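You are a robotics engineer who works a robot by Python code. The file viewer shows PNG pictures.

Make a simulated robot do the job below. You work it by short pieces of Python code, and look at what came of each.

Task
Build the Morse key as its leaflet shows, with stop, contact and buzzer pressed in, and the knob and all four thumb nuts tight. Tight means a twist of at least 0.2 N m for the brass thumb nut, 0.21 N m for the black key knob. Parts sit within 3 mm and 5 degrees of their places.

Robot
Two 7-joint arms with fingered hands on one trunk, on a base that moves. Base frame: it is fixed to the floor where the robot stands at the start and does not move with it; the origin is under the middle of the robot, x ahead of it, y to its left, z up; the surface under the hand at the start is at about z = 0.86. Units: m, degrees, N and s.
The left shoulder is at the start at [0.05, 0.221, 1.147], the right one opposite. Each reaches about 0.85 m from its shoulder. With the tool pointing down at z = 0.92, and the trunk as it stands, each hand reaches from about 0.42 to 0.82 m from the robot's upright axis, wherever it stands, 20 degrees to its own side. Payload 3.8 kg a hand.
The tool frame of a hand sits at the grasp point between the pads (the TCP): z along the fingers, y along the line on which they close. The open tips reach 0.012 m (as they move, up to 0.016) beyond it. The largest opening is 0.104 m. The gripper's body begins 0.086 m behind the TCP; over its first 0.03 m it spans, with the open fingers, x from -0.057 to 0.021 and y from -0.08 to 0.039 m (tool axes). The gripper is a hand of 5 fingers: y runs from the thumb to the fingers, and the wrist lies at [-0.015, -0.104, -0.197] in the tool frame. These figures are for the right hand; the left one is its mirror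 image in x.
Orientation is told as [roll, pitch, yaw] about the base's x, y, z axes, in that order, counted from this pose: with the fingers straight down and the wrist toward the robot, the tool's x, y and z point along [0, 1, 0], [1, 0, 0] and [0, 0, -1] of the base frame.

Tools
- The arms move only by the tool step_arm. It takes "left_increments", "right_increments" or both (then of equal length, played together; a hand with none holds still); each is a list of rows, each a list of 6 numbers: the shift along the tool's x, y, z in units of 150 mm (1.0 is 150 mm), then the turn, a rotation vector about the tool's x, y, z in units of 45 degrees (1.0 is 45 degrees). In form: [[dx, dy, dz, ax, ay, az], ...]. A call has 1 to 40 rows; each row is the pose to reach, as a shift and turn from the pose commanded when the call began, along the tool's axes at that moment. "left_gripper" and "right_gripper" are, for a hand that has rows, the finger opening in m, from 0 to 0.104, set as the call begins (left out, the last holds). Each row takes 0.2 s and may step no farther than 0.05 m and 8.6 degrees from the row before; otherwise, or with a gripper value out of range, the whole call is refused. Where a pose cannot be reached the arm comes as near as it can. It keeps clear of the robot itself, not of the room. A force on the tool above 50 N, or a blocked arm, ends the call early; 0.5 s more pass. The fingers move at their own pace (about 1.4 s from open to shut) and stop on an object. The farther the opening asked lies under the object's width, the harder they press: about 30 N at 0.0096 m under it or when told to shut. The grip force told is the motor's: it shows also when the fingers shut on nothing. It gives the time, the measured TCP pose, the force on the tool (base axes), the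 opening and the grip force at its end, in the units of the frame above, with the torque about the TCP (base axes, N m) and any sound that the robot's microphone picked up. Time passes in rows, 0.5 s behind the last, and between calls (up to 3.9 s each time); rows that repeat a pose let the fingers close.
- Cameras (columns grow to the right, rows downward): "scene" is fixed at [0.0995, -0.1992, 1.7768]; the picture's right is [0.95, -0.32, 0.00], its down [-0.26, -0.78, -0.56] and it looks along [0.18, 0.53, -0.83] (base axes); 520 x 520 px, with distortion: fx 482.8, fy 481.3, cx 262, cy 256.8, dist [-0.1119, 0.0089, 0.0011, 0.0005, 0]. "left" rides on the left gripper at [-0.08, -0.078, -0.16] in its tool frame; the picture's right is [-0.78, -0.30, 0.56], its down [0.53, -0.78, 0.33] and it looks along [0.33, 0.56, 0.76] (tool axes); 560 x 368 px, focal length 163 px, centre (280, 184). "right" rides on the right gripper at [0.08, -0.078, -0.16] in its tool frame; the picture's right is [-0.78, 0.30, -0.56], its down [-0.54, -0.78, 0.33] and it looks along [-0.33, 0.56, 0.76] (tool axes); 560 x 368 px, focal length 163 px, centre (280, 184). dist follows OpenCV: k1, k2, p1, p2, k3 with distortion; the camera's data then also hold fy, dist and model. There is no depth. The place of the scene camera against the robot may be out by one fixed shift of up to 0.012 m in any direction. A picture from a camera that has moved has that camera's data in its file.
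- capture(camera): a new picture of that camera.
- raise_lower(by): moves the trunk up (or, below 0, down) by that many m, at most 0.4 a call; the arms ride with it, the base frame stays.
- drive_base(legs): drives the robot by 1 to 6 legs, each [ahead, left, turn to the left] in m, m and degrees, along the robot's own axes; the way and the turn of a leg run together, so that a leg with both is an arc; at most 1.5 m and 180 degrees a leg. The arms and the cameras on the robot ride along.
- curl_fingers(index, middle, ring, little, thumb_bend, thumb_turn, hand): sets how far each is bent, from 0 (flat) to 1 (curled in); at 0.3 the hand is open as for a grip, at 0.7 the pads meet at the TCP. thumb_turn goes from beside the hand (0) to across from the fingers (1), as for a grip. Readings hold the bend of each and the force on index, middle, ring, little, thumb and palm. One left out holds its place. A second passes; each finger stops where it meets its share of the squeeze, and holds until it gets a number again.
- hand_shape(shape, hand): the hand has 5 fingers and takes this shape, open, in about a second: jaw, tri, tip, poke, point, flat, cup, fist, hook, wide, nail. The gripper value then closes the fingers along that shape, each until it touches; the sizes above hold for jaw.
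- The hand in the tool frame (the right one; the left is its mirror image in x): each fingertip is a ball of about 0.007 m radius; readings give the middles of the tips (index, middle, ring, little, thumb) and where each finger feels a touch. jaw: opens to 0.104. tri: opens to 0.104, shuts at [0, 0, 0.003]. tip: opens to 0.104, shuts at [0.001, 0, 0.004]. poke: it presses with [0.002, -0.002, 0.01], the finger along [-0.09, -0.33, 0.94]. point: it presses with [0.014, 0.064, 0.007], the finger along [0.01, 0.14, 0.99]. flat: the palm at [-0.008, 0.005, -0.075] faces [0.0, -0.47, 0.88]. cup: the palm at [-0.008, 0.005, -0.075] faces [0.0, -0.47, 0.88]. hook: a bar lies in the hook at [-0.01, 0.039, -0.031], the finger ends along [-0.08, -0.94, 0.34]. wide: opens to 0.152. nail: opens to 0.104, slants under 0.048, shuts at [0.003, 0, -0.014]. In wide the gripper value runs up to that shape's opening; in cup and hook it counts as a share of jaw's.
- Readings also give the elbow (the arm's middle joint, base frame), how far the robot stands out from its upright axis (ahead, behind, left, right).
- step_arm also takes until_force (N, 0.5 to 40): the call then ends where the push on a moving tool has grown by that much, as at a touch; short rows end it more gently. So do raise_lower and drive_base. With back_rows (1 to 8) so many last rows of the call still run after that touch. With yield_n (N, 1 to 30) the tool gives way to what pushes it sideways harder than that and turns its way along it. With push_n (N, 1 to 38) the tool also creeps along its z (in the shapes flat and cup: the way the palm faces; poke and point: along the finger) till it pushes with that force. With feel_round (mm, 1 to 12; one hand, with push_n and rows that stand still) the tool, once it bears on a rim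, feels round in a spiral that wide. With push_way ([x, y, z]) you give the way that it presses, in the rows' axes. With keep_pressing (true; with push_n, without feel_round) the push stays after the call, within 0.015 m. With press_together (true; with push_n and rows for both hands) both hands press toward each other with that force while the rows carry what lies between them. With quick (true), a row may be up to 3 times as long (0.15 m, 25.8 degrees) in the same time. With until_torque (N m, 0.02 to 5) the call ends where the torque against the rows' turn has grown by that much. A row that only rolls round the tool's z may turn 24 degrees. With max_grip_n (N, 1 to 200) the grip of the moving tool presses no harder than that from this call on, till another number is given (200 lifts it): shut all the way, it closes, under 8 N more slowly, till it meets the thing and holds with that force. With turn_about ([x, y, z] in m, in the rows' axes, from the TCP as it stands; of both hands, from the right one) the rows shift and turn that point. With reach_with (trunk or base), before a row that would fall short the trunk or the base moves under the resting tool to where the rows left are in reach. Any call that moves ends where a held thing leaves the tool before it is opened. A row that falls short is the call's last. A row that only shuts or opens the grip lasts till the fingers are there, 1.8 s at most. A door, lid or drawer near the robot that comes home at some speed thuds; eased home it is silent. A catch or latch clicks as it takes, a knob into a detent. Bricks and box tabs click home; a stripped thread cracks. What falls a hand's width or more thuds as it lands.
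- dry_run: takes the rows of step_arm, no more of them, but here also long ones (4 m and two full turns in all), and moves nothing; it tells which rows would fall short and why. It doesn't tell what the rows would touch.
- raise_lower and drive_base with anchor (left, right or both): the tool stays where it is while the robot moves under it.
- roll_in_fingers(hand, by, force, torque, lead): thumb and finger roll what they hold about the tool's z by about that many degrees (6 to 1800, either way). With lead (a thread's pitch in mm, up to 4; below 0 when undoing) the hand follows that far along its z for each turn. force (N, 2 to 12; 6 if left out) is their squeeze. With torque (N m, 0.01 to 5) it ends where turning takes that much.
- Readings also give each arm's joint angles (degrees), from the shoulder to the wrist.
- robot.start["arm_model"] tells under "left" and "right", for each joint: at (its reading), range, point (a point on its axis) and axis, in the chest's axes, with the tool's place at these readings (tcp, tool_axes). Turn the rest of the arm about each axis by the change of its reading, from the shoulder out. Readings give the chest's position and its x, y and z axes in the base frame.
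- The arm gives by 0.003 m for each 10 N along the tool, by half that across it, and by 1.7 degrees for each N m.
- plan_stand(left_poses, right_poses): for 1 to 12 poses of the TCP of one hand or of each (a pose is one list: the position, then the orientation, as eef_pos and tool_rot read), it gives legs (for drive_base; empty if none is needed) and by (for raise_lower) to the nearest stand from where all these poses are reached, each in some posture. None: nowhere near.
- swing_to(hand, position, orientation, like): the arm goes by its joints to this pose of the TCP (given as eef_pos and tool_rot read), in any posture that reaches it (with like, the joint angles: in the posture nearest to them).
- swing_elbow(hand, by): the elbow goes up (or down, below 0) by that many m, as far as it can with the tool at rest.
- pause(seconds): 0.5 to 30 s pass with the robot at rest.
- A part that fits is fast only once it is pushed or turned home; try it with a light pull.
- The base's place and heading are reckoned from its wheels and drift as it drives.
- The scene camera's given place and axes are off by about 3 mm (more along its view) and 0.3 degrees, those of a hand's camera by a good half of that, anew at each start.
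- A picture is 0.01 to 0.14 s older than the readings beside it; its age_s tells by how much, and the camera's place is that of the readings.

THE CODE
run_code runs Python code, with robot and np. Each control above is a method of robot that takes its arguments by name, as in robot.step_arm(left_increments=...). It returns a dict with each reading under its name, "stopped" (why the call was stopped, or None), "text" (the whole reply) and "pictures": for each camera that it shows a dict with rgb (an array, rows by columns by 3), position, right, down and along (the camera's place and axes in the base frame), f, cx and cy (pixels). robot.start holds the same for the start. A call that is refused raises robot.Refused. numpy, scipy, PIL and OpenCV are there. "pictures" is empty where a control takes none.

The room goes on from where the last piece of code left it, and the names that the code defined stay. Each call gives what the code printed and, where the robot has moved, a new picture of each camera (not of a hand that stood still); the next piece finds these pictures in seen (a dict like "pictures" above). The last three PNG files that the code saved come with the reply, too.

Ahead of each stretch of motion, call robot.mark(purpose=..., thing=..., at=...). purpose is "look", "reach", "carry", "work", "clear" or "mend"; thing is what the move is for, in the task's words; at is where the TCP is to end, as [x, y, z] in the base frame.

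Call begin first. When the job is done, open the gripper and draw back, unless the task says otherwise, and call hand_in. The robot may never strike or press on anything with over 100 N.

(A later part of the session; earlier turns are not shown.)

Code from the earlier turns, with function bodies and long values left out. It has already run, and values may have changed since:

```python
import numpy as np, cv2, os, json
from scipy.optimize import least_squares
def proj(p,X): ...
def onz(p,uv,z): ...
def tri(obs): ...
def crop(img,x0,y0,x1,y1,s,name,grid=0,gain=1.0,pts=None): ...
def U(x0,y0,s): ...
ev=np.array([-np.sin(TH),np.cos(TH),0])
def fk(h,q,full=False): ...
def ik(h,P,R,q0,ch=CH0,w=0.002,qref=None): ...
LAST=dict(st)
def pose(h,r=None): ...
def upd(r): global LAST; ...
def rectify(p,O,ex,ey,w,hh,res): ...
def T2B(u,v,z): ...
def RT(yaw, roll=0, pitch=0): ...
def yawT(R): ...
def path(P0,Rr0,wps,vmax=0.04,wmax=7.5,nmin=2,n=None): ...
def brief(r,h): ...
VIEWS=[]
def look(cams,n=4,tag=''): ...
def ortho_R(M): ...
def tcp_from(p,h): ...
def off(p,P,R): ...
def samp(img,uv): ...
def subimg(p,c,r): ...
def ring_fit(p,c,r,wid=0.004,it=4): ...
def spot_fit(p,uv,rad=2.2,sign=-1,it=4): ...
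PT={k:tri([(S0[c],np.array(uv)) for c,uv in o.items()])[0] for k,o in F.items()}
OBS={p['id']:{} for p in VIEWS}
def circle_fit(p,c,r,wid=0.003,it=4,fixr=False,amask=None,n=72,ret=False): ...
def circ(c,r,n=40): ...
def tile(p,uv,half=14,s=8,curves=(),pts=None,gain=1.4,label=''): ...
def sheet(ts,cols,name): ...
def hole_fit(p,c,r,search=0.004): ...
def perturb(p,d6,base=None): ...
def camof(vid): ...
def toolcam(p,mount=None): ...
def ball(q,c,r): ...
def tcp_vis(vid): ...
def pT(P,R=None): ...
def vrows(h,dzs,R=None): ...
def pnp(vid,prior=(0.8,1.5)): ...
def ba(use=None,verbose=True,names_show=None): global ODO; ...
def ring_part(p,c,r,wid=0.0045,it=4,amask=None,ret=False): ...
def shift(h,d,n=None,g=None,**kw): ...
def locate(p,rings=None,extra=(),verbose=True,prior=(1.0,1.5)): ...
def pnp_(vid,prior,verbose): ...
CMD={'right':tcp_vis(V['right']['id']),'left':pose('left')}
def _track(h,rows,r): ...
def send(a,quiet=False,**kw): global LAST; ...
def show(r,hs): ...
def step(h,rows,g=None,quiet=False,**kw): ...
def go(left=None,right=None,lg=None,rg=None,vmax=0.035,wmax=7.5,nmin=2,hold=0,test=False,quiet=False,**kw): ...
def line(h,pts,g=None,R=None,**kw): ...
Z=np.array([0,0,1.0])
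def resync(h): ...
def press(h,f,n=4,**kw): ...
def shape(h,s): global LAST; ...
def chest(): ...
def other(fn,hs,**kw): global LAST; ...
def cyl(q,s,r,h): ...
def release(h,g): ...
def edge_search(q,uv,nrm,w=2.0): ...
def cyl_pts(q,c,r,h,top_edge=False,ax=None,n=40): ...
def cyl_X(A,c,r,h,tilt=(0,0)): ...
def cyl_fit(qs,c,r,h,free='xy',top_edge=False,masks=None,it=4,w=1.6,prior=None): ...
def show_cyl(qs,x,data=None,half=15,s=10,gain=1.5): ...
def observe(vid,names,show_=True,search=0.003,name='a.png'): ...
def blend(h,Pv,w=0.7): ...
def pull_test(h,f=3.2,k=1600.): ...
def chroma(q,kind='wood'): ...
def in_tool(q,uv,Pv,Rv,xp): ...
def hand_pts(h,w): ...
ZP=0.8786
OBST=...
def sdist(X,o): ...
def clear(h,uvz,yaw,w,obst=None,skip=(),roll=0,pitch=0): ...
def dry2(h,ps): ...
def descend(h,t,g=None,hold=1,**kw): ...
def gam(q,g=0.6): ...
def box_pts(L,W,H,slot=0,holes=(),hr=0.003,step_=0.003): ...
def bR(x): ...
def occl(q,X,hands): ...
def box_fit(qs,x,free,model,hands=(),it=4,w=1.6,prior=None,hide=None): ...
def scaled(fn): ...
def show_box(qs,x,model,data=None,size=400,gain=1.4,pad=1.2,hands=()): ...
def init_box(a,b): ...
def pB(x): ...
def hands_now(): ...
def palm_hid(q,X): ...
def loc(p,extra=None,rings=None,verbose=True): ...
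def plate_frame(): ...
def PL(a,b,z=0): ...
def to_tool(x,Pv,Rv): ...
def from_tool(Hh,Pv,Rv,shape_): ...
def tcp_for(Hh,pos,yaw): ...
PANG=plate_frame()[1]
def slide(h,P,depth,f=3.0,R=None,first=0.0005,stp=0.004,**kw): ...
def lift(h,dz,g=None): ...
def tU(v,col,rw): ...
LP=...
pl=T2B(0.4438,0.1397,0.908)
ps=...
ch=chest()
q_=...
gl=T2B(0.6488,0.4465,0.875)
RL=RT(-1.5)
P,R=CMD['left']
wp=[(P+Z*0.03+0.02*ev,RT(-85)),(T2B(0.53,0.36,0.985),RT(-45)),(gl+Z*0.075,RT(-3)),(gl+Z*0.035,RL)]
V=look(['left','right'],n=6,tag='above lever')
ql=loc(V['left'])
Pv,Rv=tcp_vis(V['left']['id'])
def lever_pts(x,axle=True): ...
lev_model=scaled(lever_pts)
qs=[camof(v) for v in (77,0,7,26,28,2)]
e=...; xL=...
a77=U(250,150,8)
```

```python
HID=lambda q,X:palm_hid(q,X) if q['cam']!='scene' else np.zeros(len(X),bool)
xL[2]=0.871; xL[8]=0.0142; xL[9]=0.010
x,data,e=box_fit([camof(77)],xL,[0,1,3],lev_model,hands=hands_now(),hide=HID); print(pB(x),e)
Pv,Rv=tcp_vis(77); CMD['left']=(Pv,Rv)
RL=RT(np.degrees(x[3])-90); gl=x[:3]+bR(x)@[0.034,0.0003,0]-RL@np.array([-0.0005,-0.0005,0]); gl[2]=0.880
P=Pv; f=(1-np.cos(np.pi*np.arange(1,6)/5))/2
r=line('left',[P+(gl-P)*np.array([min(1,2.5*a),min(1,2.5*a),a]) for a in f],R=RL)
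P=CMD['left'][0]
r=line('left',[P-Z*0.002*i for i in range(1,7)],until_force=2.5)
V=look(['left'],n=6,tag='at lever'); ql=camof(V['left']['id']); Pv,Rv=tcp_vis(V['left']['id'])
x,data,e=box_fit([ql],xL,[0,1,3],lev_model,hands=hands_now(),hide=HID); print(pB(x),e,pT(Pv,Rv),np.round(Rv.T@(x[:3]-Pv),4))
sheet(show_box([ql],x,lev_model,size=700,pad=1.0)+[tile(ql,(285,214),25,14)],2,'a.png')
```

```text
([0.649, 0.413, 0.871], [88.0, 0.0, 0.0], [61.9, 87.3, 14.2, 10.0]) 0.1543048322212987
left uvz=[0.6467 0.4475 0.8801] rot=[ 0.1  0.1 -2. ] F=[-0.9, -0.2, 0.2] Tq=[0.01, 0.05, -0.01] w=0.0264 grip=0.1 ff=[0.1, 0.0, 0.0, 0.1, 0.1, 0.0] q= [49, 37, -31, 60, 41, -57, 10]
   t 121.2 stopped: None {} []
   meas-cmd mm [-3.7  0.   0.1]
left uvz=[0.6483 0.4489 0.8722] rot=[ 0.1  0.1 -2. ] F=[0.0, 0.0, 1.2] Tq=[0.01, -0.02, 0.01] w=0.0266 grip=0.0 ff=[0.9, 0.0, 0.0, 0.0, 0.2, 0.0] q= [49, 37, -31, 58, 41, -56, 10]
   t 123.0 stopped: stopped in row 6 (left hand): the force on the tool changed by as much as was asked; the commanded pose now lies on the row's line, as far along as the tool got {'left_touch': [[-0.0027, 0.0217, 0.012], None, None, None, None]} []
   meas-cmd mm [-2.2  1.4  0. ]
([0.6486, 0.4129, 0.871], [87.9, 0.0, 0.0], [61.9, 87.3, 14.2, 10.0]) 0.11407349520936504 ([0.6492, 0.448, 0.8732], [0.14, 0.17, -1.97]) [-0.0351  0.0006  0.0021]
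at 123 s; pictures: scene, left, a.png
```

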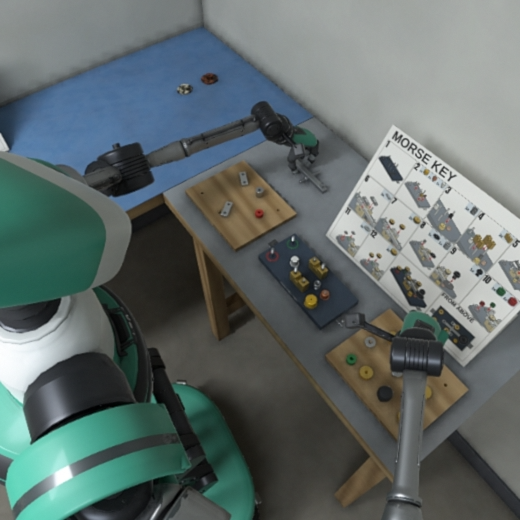

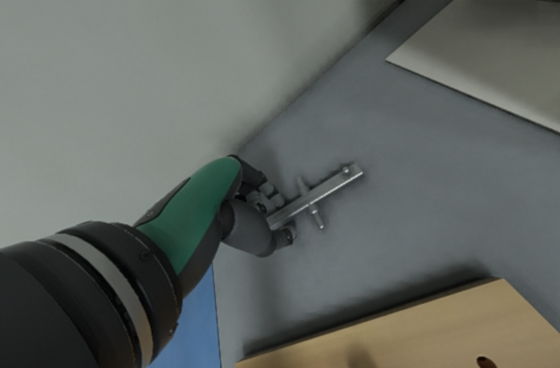

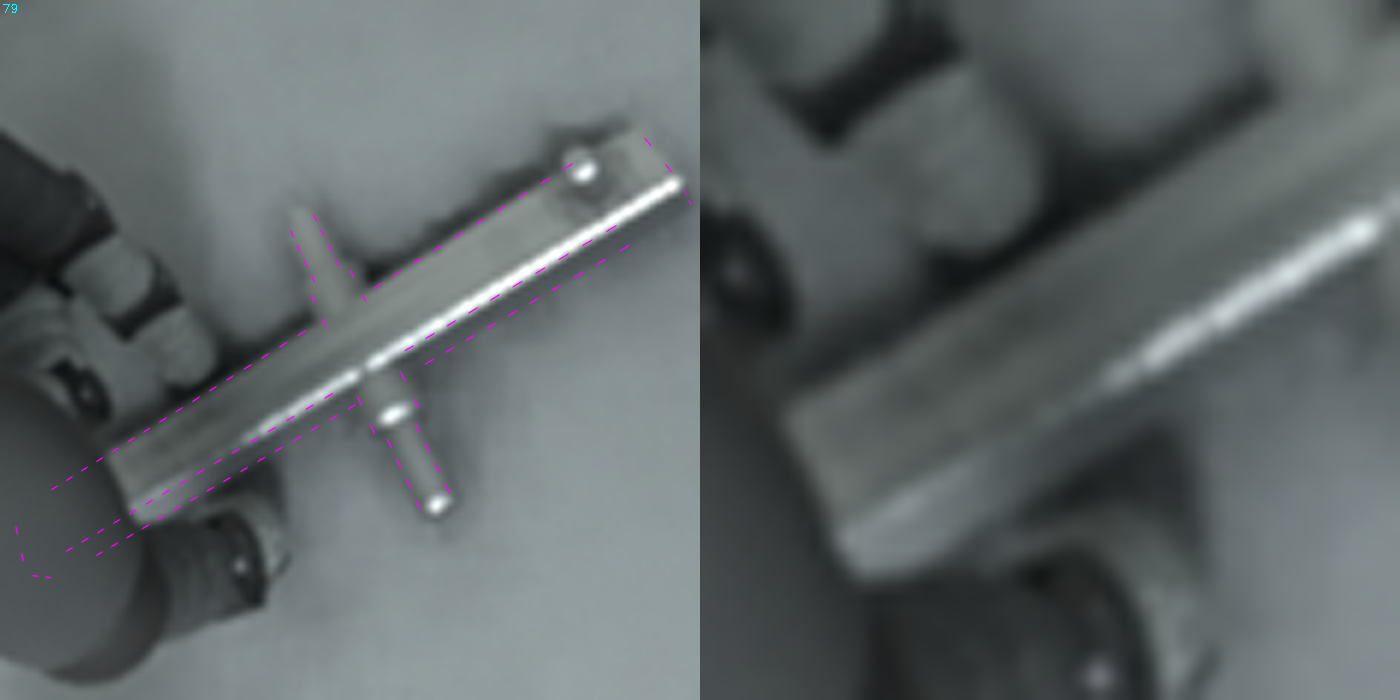

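```python
CMD['left']=(Pv,CMD['left'][1])
r=step('left',[[0]*6],g=0.0,max_grip_n=28); print(r['left_fingertips'])
V=look(['left'],n=5,tag='grip lever'); ql=camof(V['left']['id']); Pv,Rv=tcp_vis(V['left']['id'])
x,data,e=box_fit([ql],x,[0,1,3],lev_model,hands=hands_now(),hide=HID); print(pB(x),e,pT(Pv,Rv),np.round(Rv.T@(x[:3]-Pv),4))
HL=to_tool(x,Pv,Rv); t1=show_box([ql],x,lev_model,size=600,pad=1.0)
robot.mark(purpose='carry',thing='lever',at=PL(0,-0.035,0.029).tolist())
P=CMD['left'][0]
r=line('left',[P+Z*0.002,P+Z*0.006,P+Z*0.011,P+Z*0.015,P+Z*0.015])
V=look(['left'],n=5,tag='lever lifted'); ql=camof(V['left']['id']); Pv,Rv=tcp_vis(V['left']['id'])
x0=from_tool(HL,Pv,Rv,xL[6:]); print(pB(x0))
sheet(t1+show_box([ql],x0,lev_model,size=600,pad=1.0),2,'a.png')
```

```text
left uvz=[0.6486 0.4487 0.8726] rot=[ 0.1  0.  -2. ] F=[0.6, 0.7, 1.6] Tq=[0.01, -0.04, 0.01] w=0.0120 grip=0.1 ff=[1.8, 0.0, 0.0, 0.0, 0.7, 0.0] q= [49, 37, -31, 58, 41, -56, 10]
   t 123.7 stopped: None {'left_mean force': [0.05, 0.34, 1.54], 'left_touch': [[-0.003, 0.0163, 0.0131], None, None, None, [-0.0002, -0.0072, 0.0031]], 'right_mean force': [0.12, 0.17, -0.17]} []
   meas-cmd mm [-0.5  0.7 -0.6]
[[-0.0001, 0.0146, 0.0053], [0.0092, -0.0042, -0.0474], [0.0247, -0.0068, -0.0549], [0.036, -0.0087, -0.0622], [0.0006, -0.0141, 0.0035]]
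([0.6484, 0.4126, 0.871], [88.1, 0.0, 0.0], [61.9, 87.3, 14.2, 10.0]) 0.12244427963810581 ([0.6493, 0.4478, 0.8737], [0.13, 0.1, -1.96]) [-0.0353  0.0004  0.0026]
left uvz=[0.649  0.448  0.8866] rot=[ 0.2  0.2 -2. ] F=[0.0, -0.2, -2.1] Tq=[0.04, 0.02, 0.02] w=0.0054 grip=28.4 ff=[26.8, 0.1, 0.0, 0.0, 26.9, 0.0] q= [50, 37, -31, 60, 41, -58, 10]
   t 125.3 stopped: None {'left_touch': [[-0.0016, 0.0075, 0.0039], None, None, None, [0.0, -0.0065, 0.0036]]} []
   meas-cmd mm [-0.2 -0.1 -1.6]
([0.6493, 0.4131, 0.8848], [88.1, -0.0, -0.1], [61.9, 87.3, 14.2, 10.0])
at 125 s; pictures: scene, left, a.png
```

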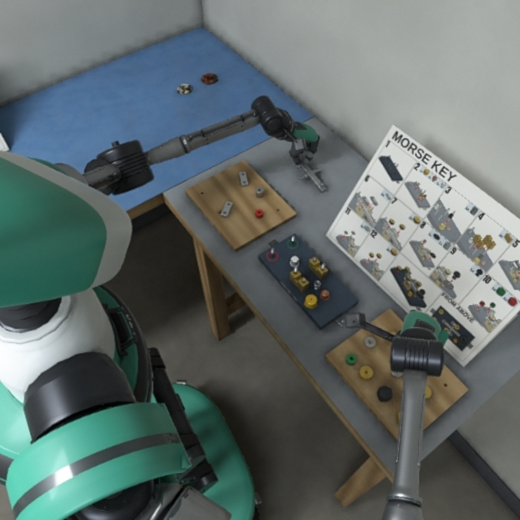

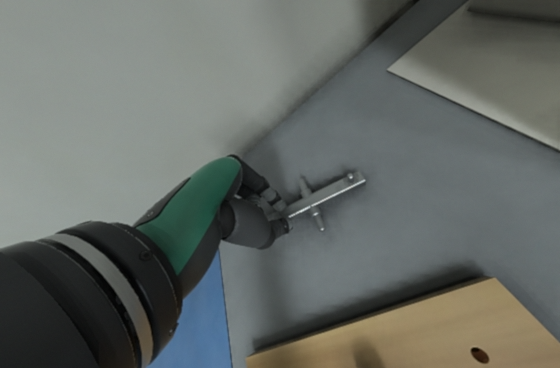

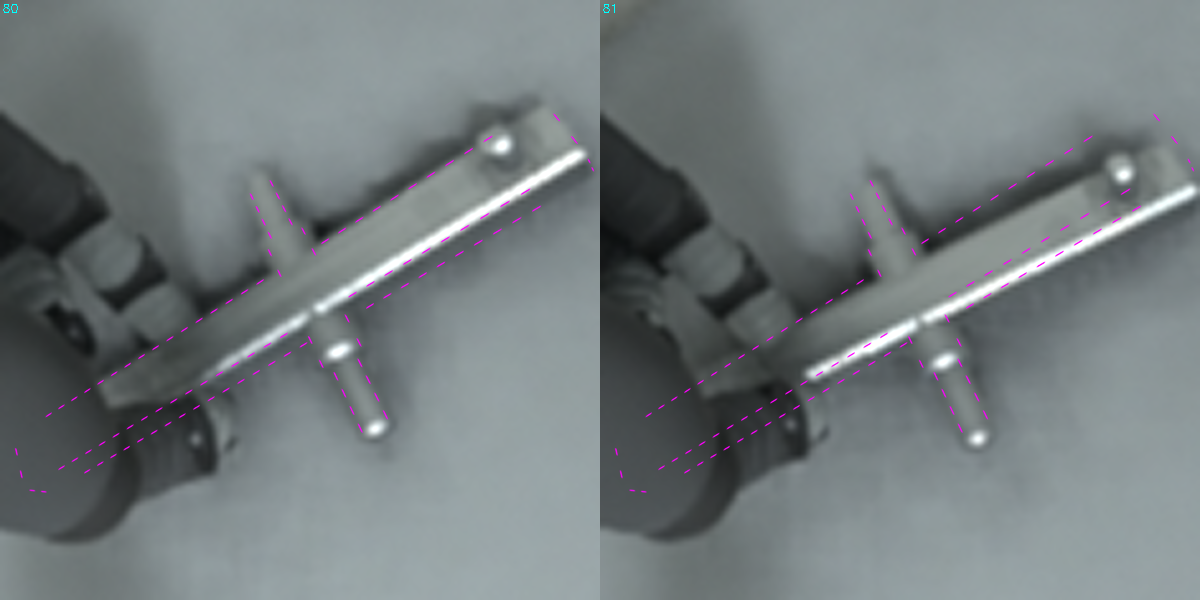

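```python
Vs=look(['scene'],n=5,tag='lever lifted'); qsn=camof(Vs['scene']['id'])
pv=np.array([0.035,0,-0.0015])
res=[]
for tilt in (0,-4,-8):
  for dy in (0,-3,3):
    xi=x0.copy(); xi[5]=np.radians(tilt); xi[3]+=np.radians(dy); xi[:3]=x0[:3]+bR(x0)@pv-bR(xi)@pv
    xf,data,e=box_fit([ql,qsn],xi,[0,1,2,3,4,5],lev_model,hands=hands_now(),hide=HID,it=6,w=2,prior=[.003,.003,.004,.1,.05,.15,1,1,1,1]); res.append((e,xf)); print(tilt,dy,pB(xf)[:2],round(e,3))
xf=min(res,key=lambda a:a[0])[1]
print('pinch point in lever',np.round(bR(xf).T@(Pv+Rv@np.array([-0.0008,0,0.0037])-xf[:3]),4),'short end bottom z',(xf[:3]+bR(xf)@[-0.062,0,-0.01])[2])
sheet(show_box([ql,qsn],xf,lev_model,size=650,pad=1.0),2,'a.png')
```

```text
0 0 ([0.6497, 0.4135, 0.8777], [85.1, -6.5, -5.5]) 0.143
0 -3 ([0.65, 0.4137, 0.8771], [84.8, -8.1, -4.8]) 0.162
0 3 ([0.6517, 0.4129, 0.879], [84.7, -9.8, -5.0]) 0.168
-4 0 ([0.6497, 0.4135, 0.8778], [85.2, -6.5, -5.7]) 0.165
-4 -3 ([0.6497, 0.4135, 0.8777], [85.1, -6.5, -5.4]) 0.151
-4 3 ([0.6516, 0.4128, 0.8791], [84.7, -9.8, -5.1]) 0.153
-8 0 ([0.65, 0.4136, 0.8772], [84.8, -7.9, -5.0]) 0.16
-8 -3 ([0.6505, 0.4139, 0.8762], [85.1, -9.4, -5.9]) 0.126
-8 3 ([0.651, 0.4143, 0.8752], [84.4, -12.1, -4.1]) 0.135
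pinch point in lever [0.0341 0.0022 0.0045] short end bottom z 0.859974755024641
at 125 s; pictures: a.png
```

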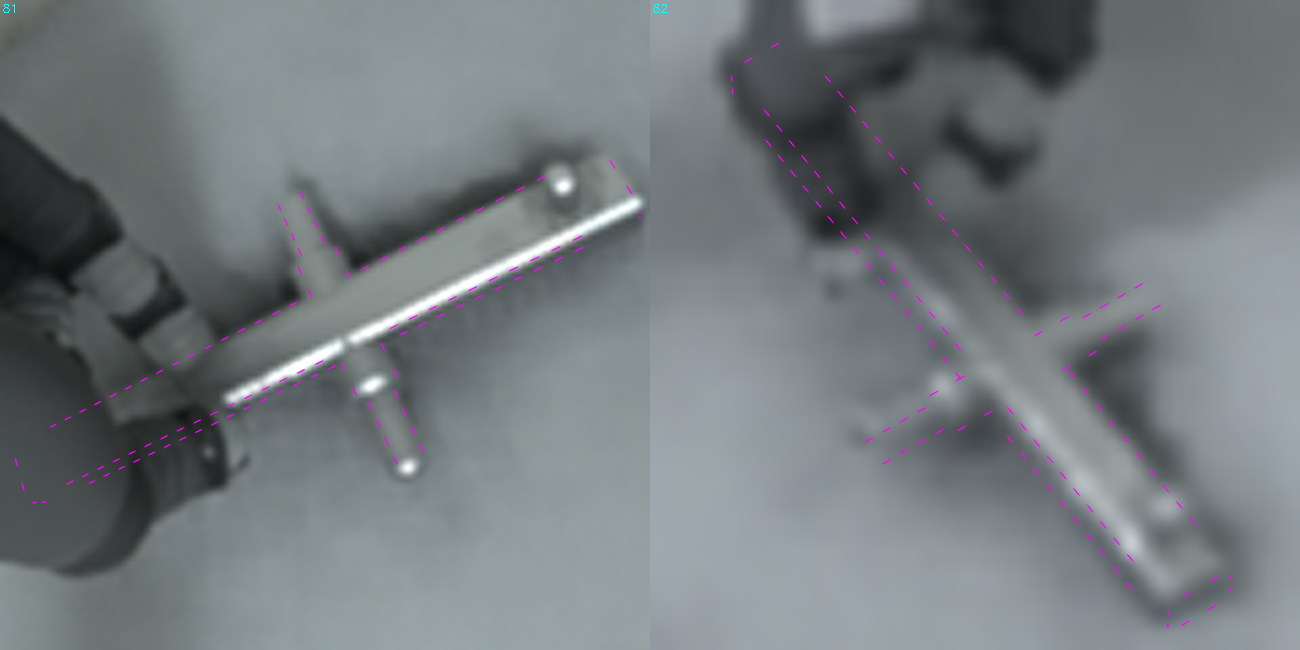

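```python
q80=camof(80); x80=x.copy()
feat={}
for k,uv,hz in [('pin',(346,170),0.0125),('axn',(322,226),-0.003),('hub',(316,211),-0.0015)]:
    u_=spot_fit(q80,uv,2.2,1); X=onz(q80,u_,x80[2]+hz)[0]; feat[k]=bR(x80).T@(X-x80[:3]); print(k,u_,np.round(feat[k],4))
o81={k:spot_fit(ql,uv,2.2,1) for k,uv in [('pin',(351,176)),('axn',(323,228)),('hub',(316,213))]}; print(o81)
crop(qsn['rgb'],285,155,335,200,18,'b.png',5,1.5)
crop(VIEWS[2]['rgb'],285,150,335,195,18,'c.png',5,1.5)
pinch=Pv+Rv@np.array([-0.0008,0.0005,0.0037])
def f(y,roll_s):
    z=np.r_[y*1e-3,x0[6:]]; R=bR(z)
    e=[(proj(ql,z[:3]+R@feat[k])[0]-o81[k])/0.2 for k in feat]; pp=R.T@(pinch-z[:3])
    return np.r_[np.concatenate(e),(pp-[0.0345,0,-0.0015])/[0.001,0.001,0.0012],z[4]/roll_s]
for rs in (0.01,0.05):
    s=least_squares(f,x0[:6]*1e3,args=(rs,)); xf=np.r_[s.x*1e-3,x0[6:]]; print(pB(xf)[:2],np.round(s.fun,1),(xf[:3]+bR(xf)@[-0.062,0,-0.01])[2])
sheet(show_box([ql,qsn],xf,lev_model,size=650,pad=1.0),2,'a.png')
```

```text
pin [346.22403315 171.14672916] [-0.0504  0.0023  0.0125]
axn [321.37530121 226.73505322] [-0.0005  0.033  -0.003 ]
hub [314.1427269  211.57488763] [-0.0009  0.0158 -0.0015]
{'pin': array([350.52117707, 176.79216674]), 'axn': array([321.82863263, 228.76077517]), 'hub': array([315.21254713, 213.55313807])}
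([0.6486, 0.4138, 0.8802], [86.9, -0.0, -8.0]) [ 0.2 -0.1 -0.  -0.1 -0.1  0.1 -0.5 -0.2  0.3 -0. ] 0.8616084401241026
([0.6486, 0.4138, 0.8803], [86.8, -0.3, -7.9]) [ 0.2 -0.1 -0.  -0.1 -0.1  0.1 -0.5 -0.2  0.3 -0.1] 0.8618181764325336
at 125 s; pictures: b.png, c.png, a.png
```

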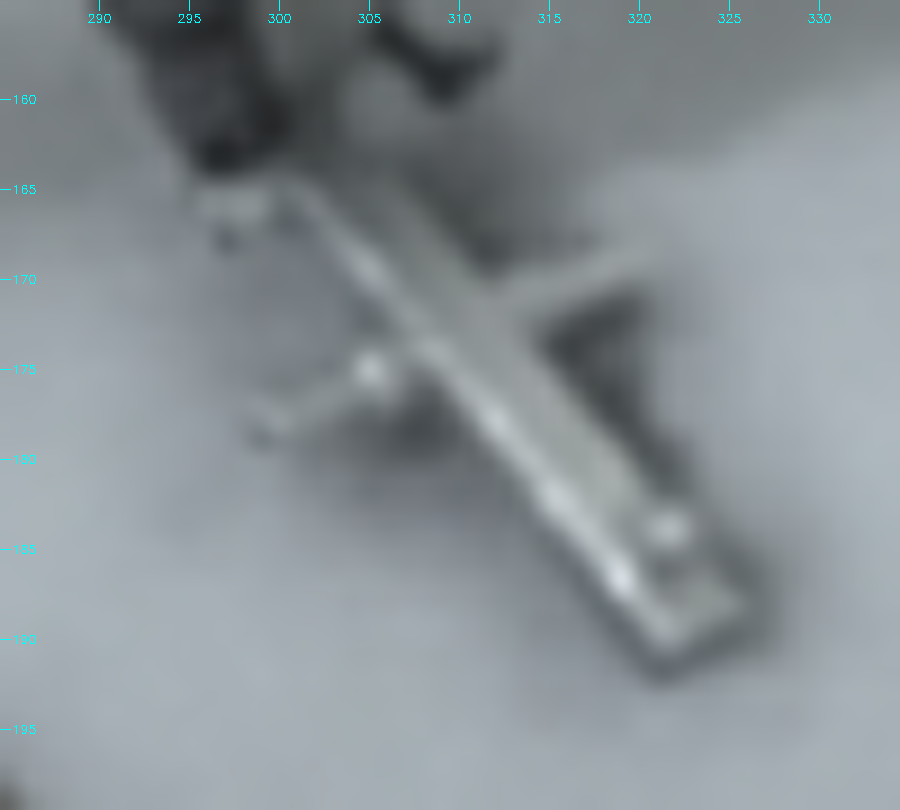

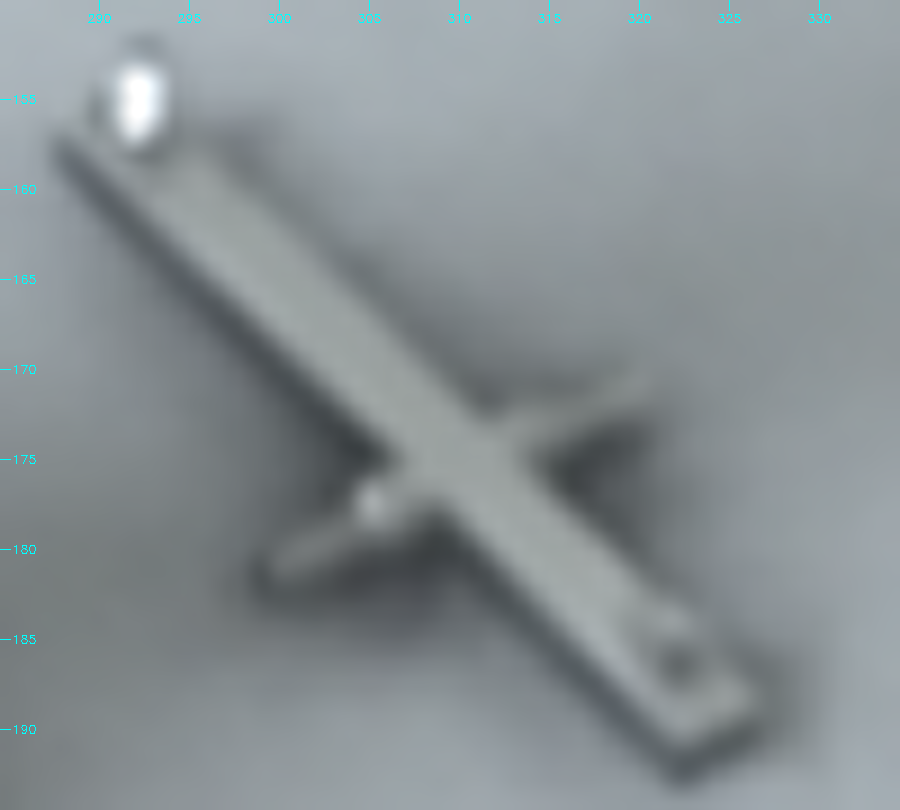

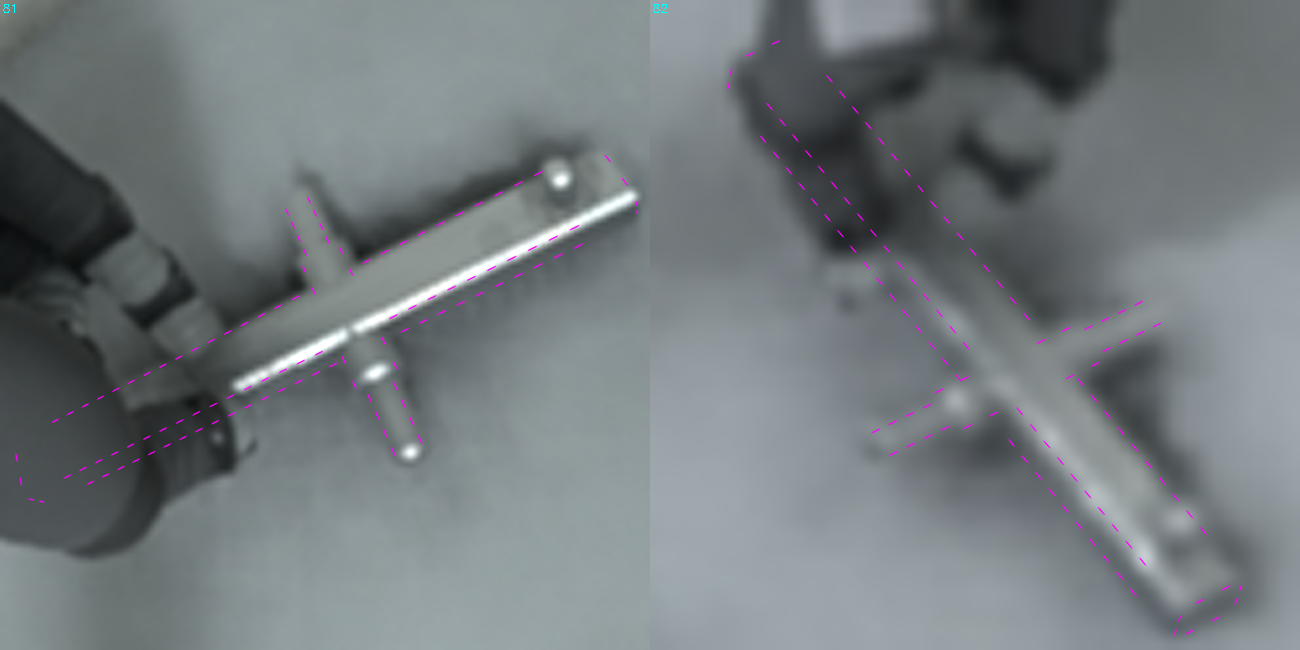

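```python
P=CMD['left'][0]
r=line('left',[P+Z*0.003,P+Z*0.008,P+Z*0.011,P+Z*0.011,P+Z*0.011])
V=look(['left'],n=4,tag='lever lifted2'); ql=camof(V['left']['id']); Pv,Rv=tcp_vis(V['left']['id'])
def lever_pose(ql,Pv,Rv,guess,xi,px=0.0345):
    o={k:spot_fit(ql,uv,2.2,1) for k,uv in guess.items()}; pinch=Pv+Rv@np.array([-0.0008,0.0005,0.0037])
    def f(y):
        z=np.r_[y*1e-3,xi[6:]]; R=bR(z)
        e=[(proj(ql,z[:3]+R@feat[k])[0]-o[k])/0.2 for k in o]; pp=R.T@(pinch-z[:3])
        return np.r_[np.concatenate(e),(pp-[px,0,-0.0015])/[0.001,0.001,0.0012],z[4]/0.02]
    s=least_squares(f,xi[:6]*1e3); return np.r_[s.x*1e-3,xi[6:]],o,s.fun
g_=V['left']['rgb'].mean(2); sub=cv2.GaussianBlur(g_,(0,0),1)[165:192,346:358]; j=np.unravel_index(sub.argmax(),sub.shape); print(j[1]+346,j[0]+165)
crop(V['left']['rgb'],270,160,380,250,9,'a.png',10,1.5,pts=list(o81.values()))
```

```text
left uvz=[0.6487 0.4482 0.896 ] rot=[ 0.2  0.1 -1.8] F=[-0.5, -0.4, -2.4] Tq=[0.05, -0.01, 0.0] w=0.0054 grip=28.3 ff=[26.8, 0.1, 0.1, 0.1, 26.6, 0.0] q= [50, 38, -31, 61, 41, -59, 11]
   t 126.4 stopped: None {'left_mean force': [-0.03, -0.11, -2.43], 'left_touch': [[-0.0015, 0.0069, 0.0044], None, None, None, [-0.0001, -0.0072, 0.0031]], 'right_mean force': [0.2, -0.21, -0.24]} []
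   meas-cmd mm [-0.5  0.2 -3.2]
350 188
at 126 s; pictures: scene, left, a.png
```

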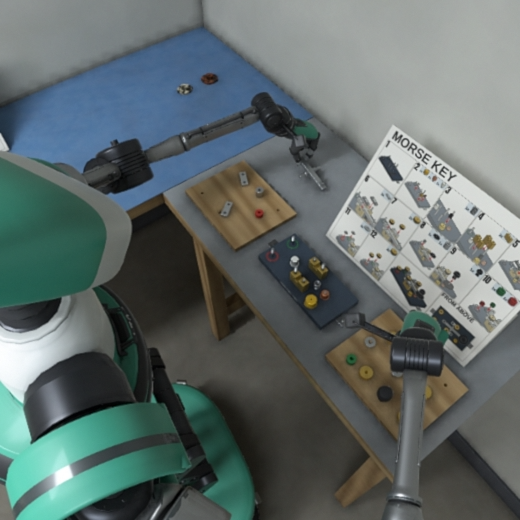

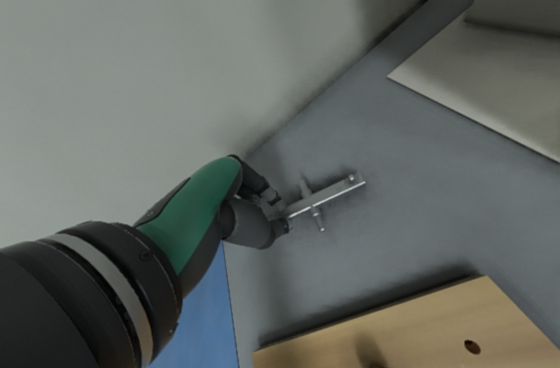

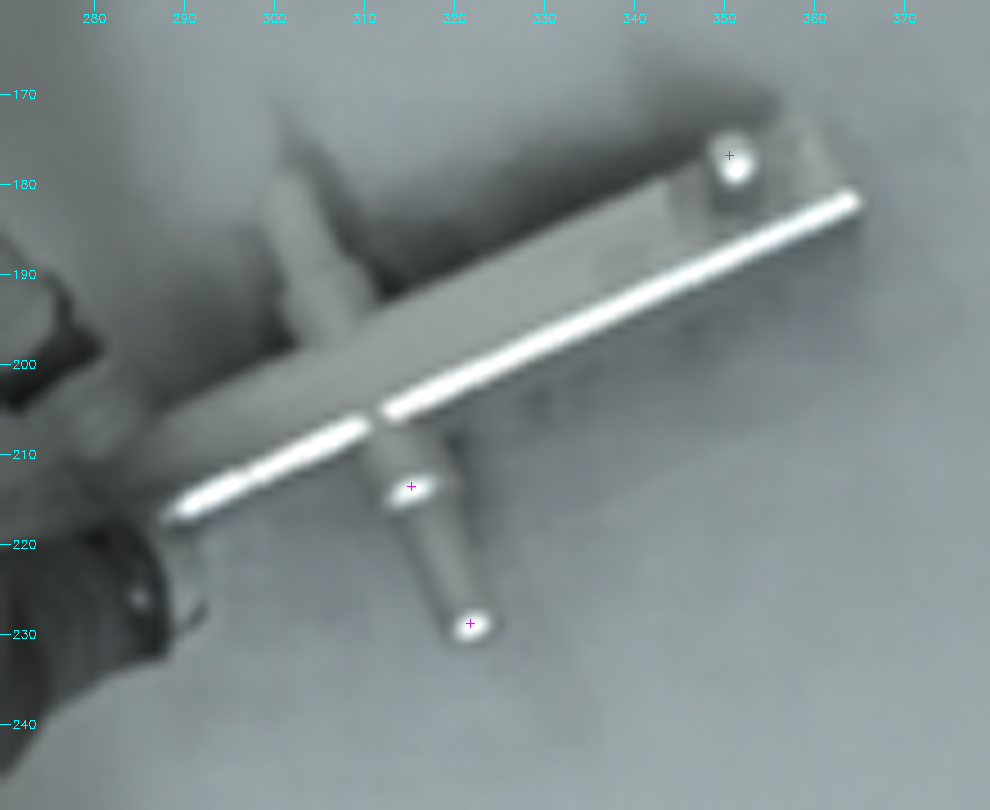

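```python
xf2,o83,fun=lever_pose(ql,Pv,Rv,{'pin':(351.3,178),'axn':o81['axn'],'hub':o81['hub']},xf); print(pB(xf2)[:2],np.round(fun,1))
HL=to_tool(xf2,Pv,Rv); blend('left',Pv,0.7)
ZL=0.0275   # lever's top face over the plate when seated
end,Rg=tcp_for(HL,PL(0,0,ZL),-np.pi/2+PANG); print(pT(end,Rg))
robot.mark(purpose='carry',thing='lever',at=end.tolist())
e_=yawT(Rg); ro=e_[0]; yw=e_[2]-360 if e_[2]>0 else e_[2]
P0,R0_=CMD['left']; hov=end+Z*0.04
wp=[(P0+Z*0.06,RT(-4,ro*0.5)),(T2B(0.60,0.40,0.99),RT(-35,ro)),(T2B(0.52,0.30,0.995),RT(-90,ro)),(T2B(0.46,0.18,0.99),RT(-145,ro)),(hov+Z*0.03,RT(yw+4,ro)),(hov,Rg)]
go(left=wp,test=True,vmax=0.025,wmax=6.5)
```

```text
([0.6494, 0.413, 0.8909], [86.9, -0.1, -10.6]) [-0.  -0.  -0.4  0.   0.5 -0.1 -0.6 -0.3 -0.  -0.1]
([0.444, 0.1363, 0.9082], [-10.37, 0.44, -178.9])
32 rows: ['every row is in reach']
at 126 s; pictures: scene
```

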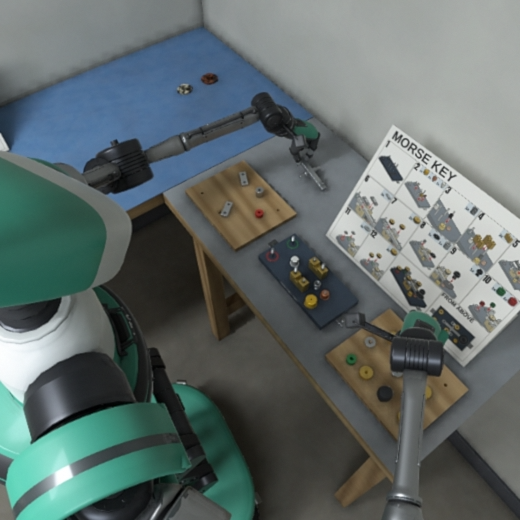

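```python
print(dry2('left',wp+[(end,Rg)]))
r=go(left=wp,hold=2,vmax=0.025,wmax=6.5)
print('elbow',pT(np.array(LAST['left_elbow'])))
V=look(['left','right','scene'],n=5,tag='lever over slots'); ql=loc(V['left']); qr=loc(V['right'])
Pv,Rv=tcp_vis(V['left']['id']); x0=from_tool(HL,Pv,Rv,xL[6:]); print(pB(x0)[:2],pT(Pv,Rv))
sheet(show_box([ql,qr],x0,lev_model,size=650,pad=1.1),2,'a.png')
```

```text
['every row is in reach']
left uvz=[0.4419 0.1365 0.9468] rot=[ -10.4    0.4 -179.3] F=[-1.0, 0.5, -3.0] Tq=[-0.08, -0.01, -0.02] w=0.0055 grip=27.8 ff=[27.9, 0.0, 0.0, 0.1, 27.7, 0.0] q= [86, -4, -93, 29, 107, -115, -132]
   t 133.6 stopped: None {'left_mean force': [0.27, 0.18, -2.78], 'left_touch': [[-0.0014, 0.008, 0.0046], None, None, None, [-0.0027, -0.0059, 0.0029]], 'right_mean force': [-0.38, 0.06, -0.13]} []
   meas-cmd mm [-2.1  0.2 -1.4]
elbow [0.2774, 0.2812, 1.1865]
loc 84 left [ 1.  -1.   1.  -1.  -0.2  0.1] {'ring_green': 0.02, 'ring_red': 0.1, 'red': 0.07, 'capA1': 0.13, 'capA2': 0.12, 'nutA': 0.13}
loc 85 right [-0.3 -0.3  0.3  0.7 -0.  -0.5] {'ring_red': 0.05, 'buzzP': 0.07, 'nutA': 0.13, 'nutB': 0.04, 'nutD': 0.06, 'washA': 0.11, 'green': 0.06}
([0.4422, 0.172, 0.9463], [-90.4, -0.1, 0.1]) ([0.4422, 0.1366, 0.9482], [-10.46, 0.35, -179.21])
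at 134 s; pictures: scene, left, a.png
```

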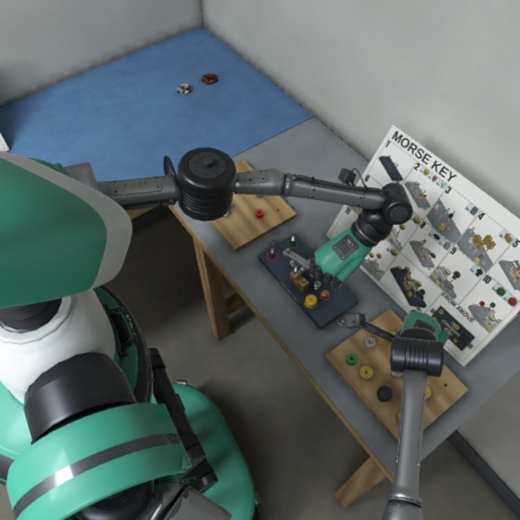

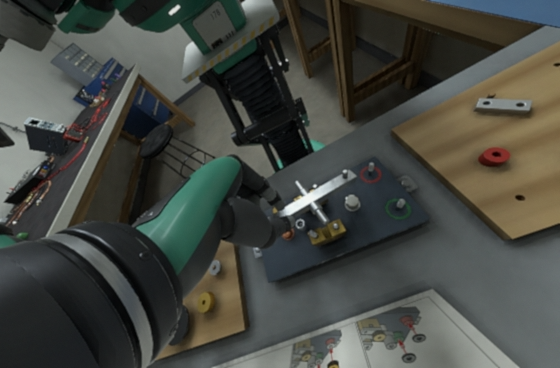

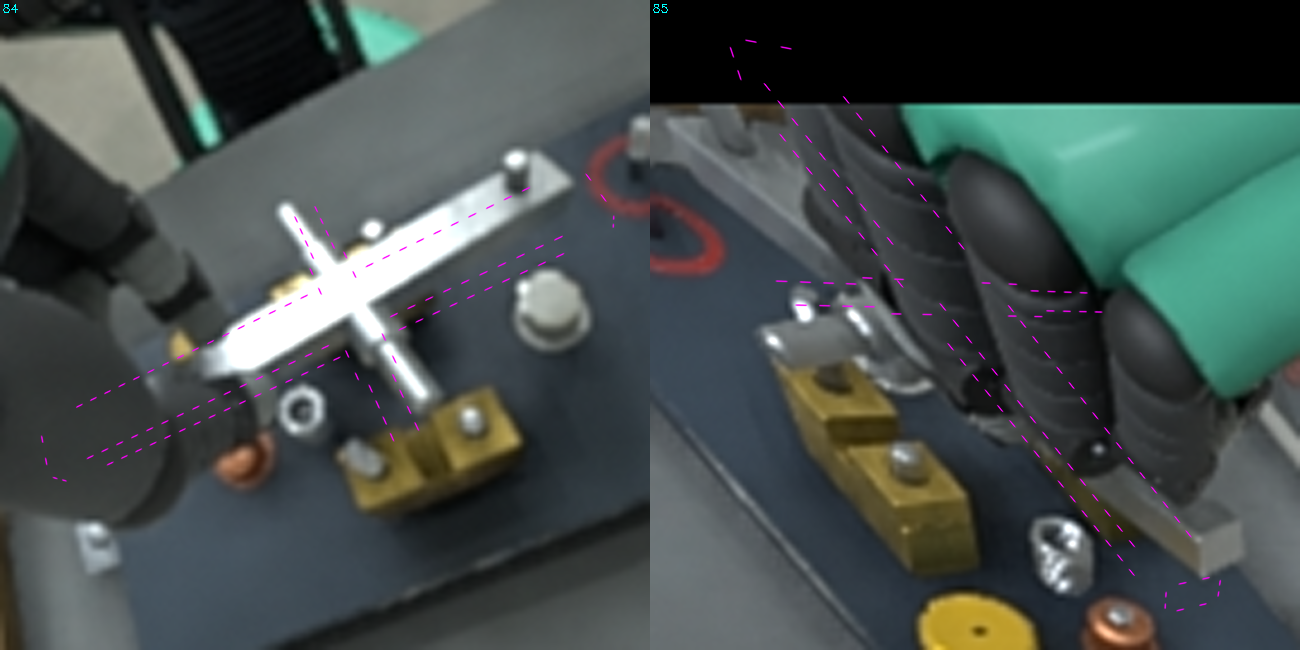

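```python
qsn=camof(V['scene']['id'])
crop(V['left']['rgb'],265,160,375,250,10,'a.png',10,1.0)
crop(V['right']['rgb'],40,0,200,125,7.5,'b.png',10,1.5)
crop(V['scene']['rgb'],275,235,345,305,14,'c.png',5,1.3)
print(LAST['left_fingertips'])
```

```text
[[-0.002, 0.0107, 0.0042], [0.0087, -0.002, -0.0587], [0.025, -0.0033, -0.0652], [0.0372, -0.0051, -0.0701], [-0.0033, -0.011, 0.0028]]
at 134 s; pictures: a.png, b.png, c.png
```

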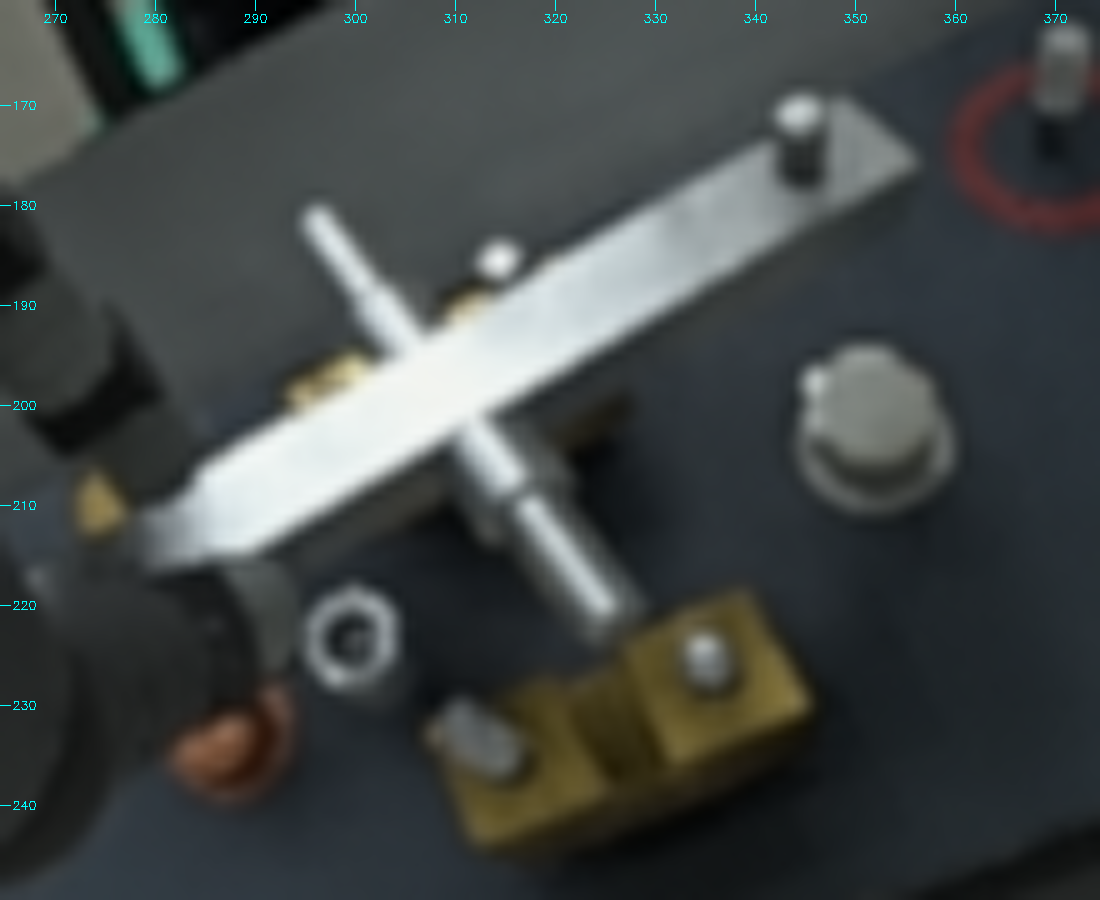

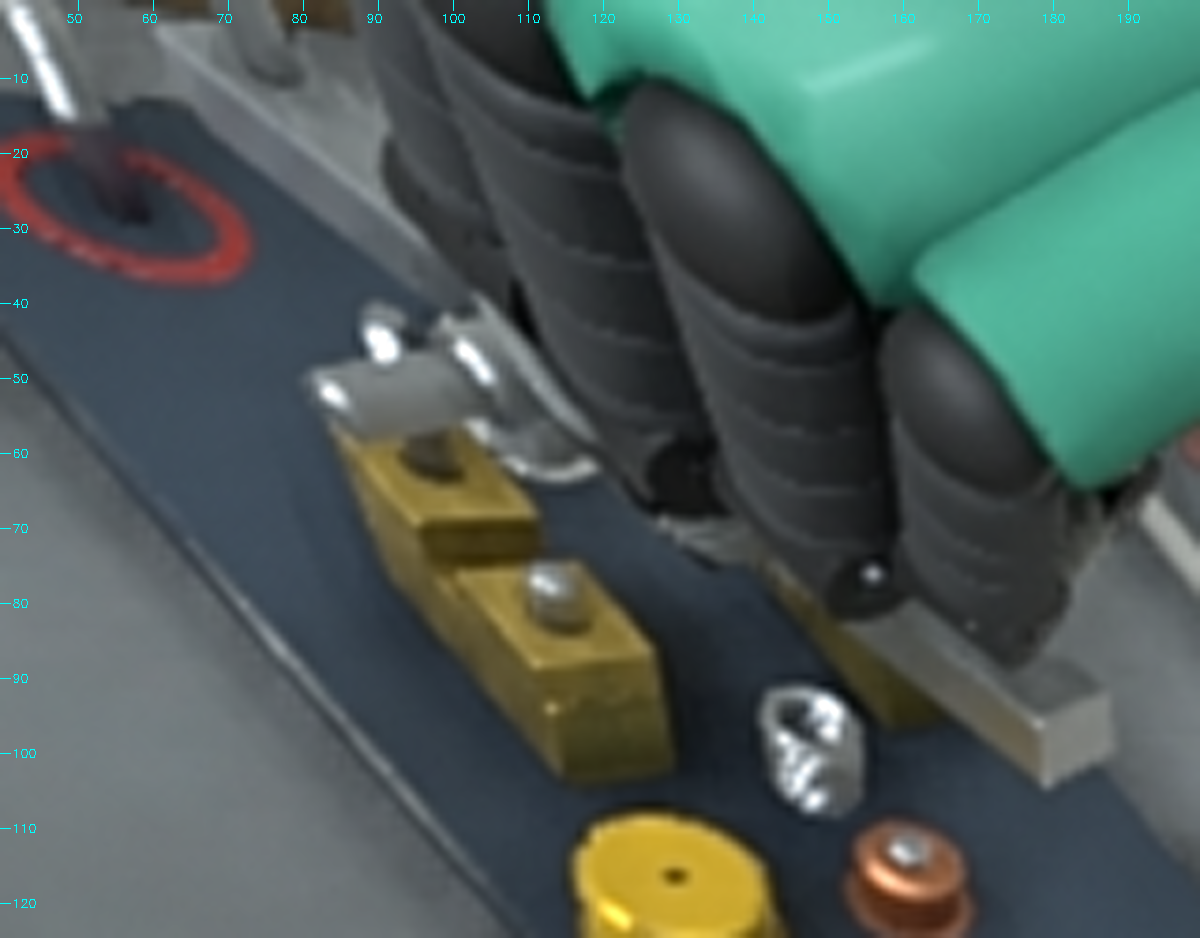

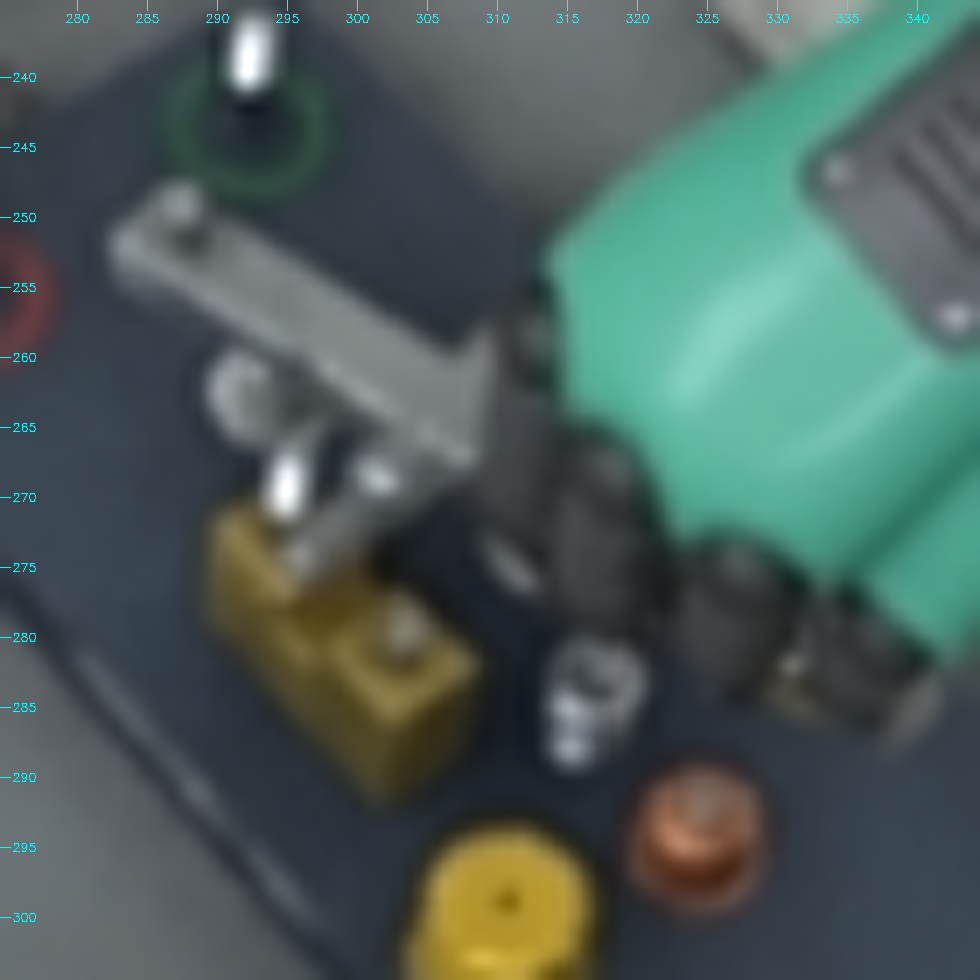

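```python
aL=U(265,160,10); aR=U(40,0,7.5); aS=U(275,235,14)
# lever axes: x toward the stud (now -v), y = z cross x (now +u)
hw=0.007
cor=[(ql,aL(921,160),[-0.062,hw,0]),(ql,aL(843,93),[-0.062,-hw,0]),(ql,aL(799,112),[-0.051,0,0.012]),
     (qr,aR(1040,722),[0.087,-hw,0]),(qr,aR(1110,692),[0.087,hw,0]),(qr,aR(1046,790),[0.087,-hw,-0.010]),(qr,aR(1116,752),[0.087,hw,-0.010]),(qr,aR(152,30),[-0.062,-hw,0]),
     (qsn,aS(108,243),[-0.062,-hw,0]),(qsn,aS(182,203),[-0.051,0,0.012]),(qsn,aS(293,568),[0,-0.033,-0.005]),(qr,aR(328,402),[0,-0.033,-0.005]),(ql,aL(622,622),[0,0.033,-0.005])]
def f(y):
    z=np.r_[y*1e-3,xL[6:]]; return np.concatenate([(proj(q,z[:3]+bR(z)@np.array(m))[0]-uv)/0.5 for q,uv,m in cor])
s=least_squares(f,x0[:6]*1e3,loss='soft_l1'); xi=np.r_[s.x*1e-3,xL[6:]]; print(pB(xi)[:2],np.round(s.fun*0.5,1))
xf,data,e=box_fit([ql,qr,qsn],xi,[0,1,2,3,4,5,6,7,8,9],lev_model,hands=hands_now(),hide=HID,it=4,w=1.3,prior=[.001,.001,.001,.02,.03,.02,.001,.001,.001,.001]); print(pB(xf),e)
print('pinch in lever',np.round(bR(xf).T@(Pv+Rv@np.array([-0.002,0.0005,0.0037])-xf[:3]),4))
sheet(show_box([ql,qr,qsn],xf,lev_model,size=600,pad=1.05,gain=1.2),2,'a.png')
```

```text
([0.4354, 0.1736, 0.9396], [-79.4, 0.9, -10.4]) [-0.   0.3 -0.3 -0.3  1.2  0.1 -0.3  0.5  0.3  0.3 -0.3 -1.1 -0.1 -0.4
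 -1.7  0.1 -0.1  0.2 -0.  -0.3  0.7 -0.2  0.7  0.1 -0.6  0.4]
([0.4349, 0.1752, 0.9404], [-79.7, 5.4, -10.5], [60.3, 89.2, 13.6, 11.1]) 0.10799025479130858
pinch in lever [ 0.0368  0.0003 -0.0023]
at 134 s; pictures: a.png
```

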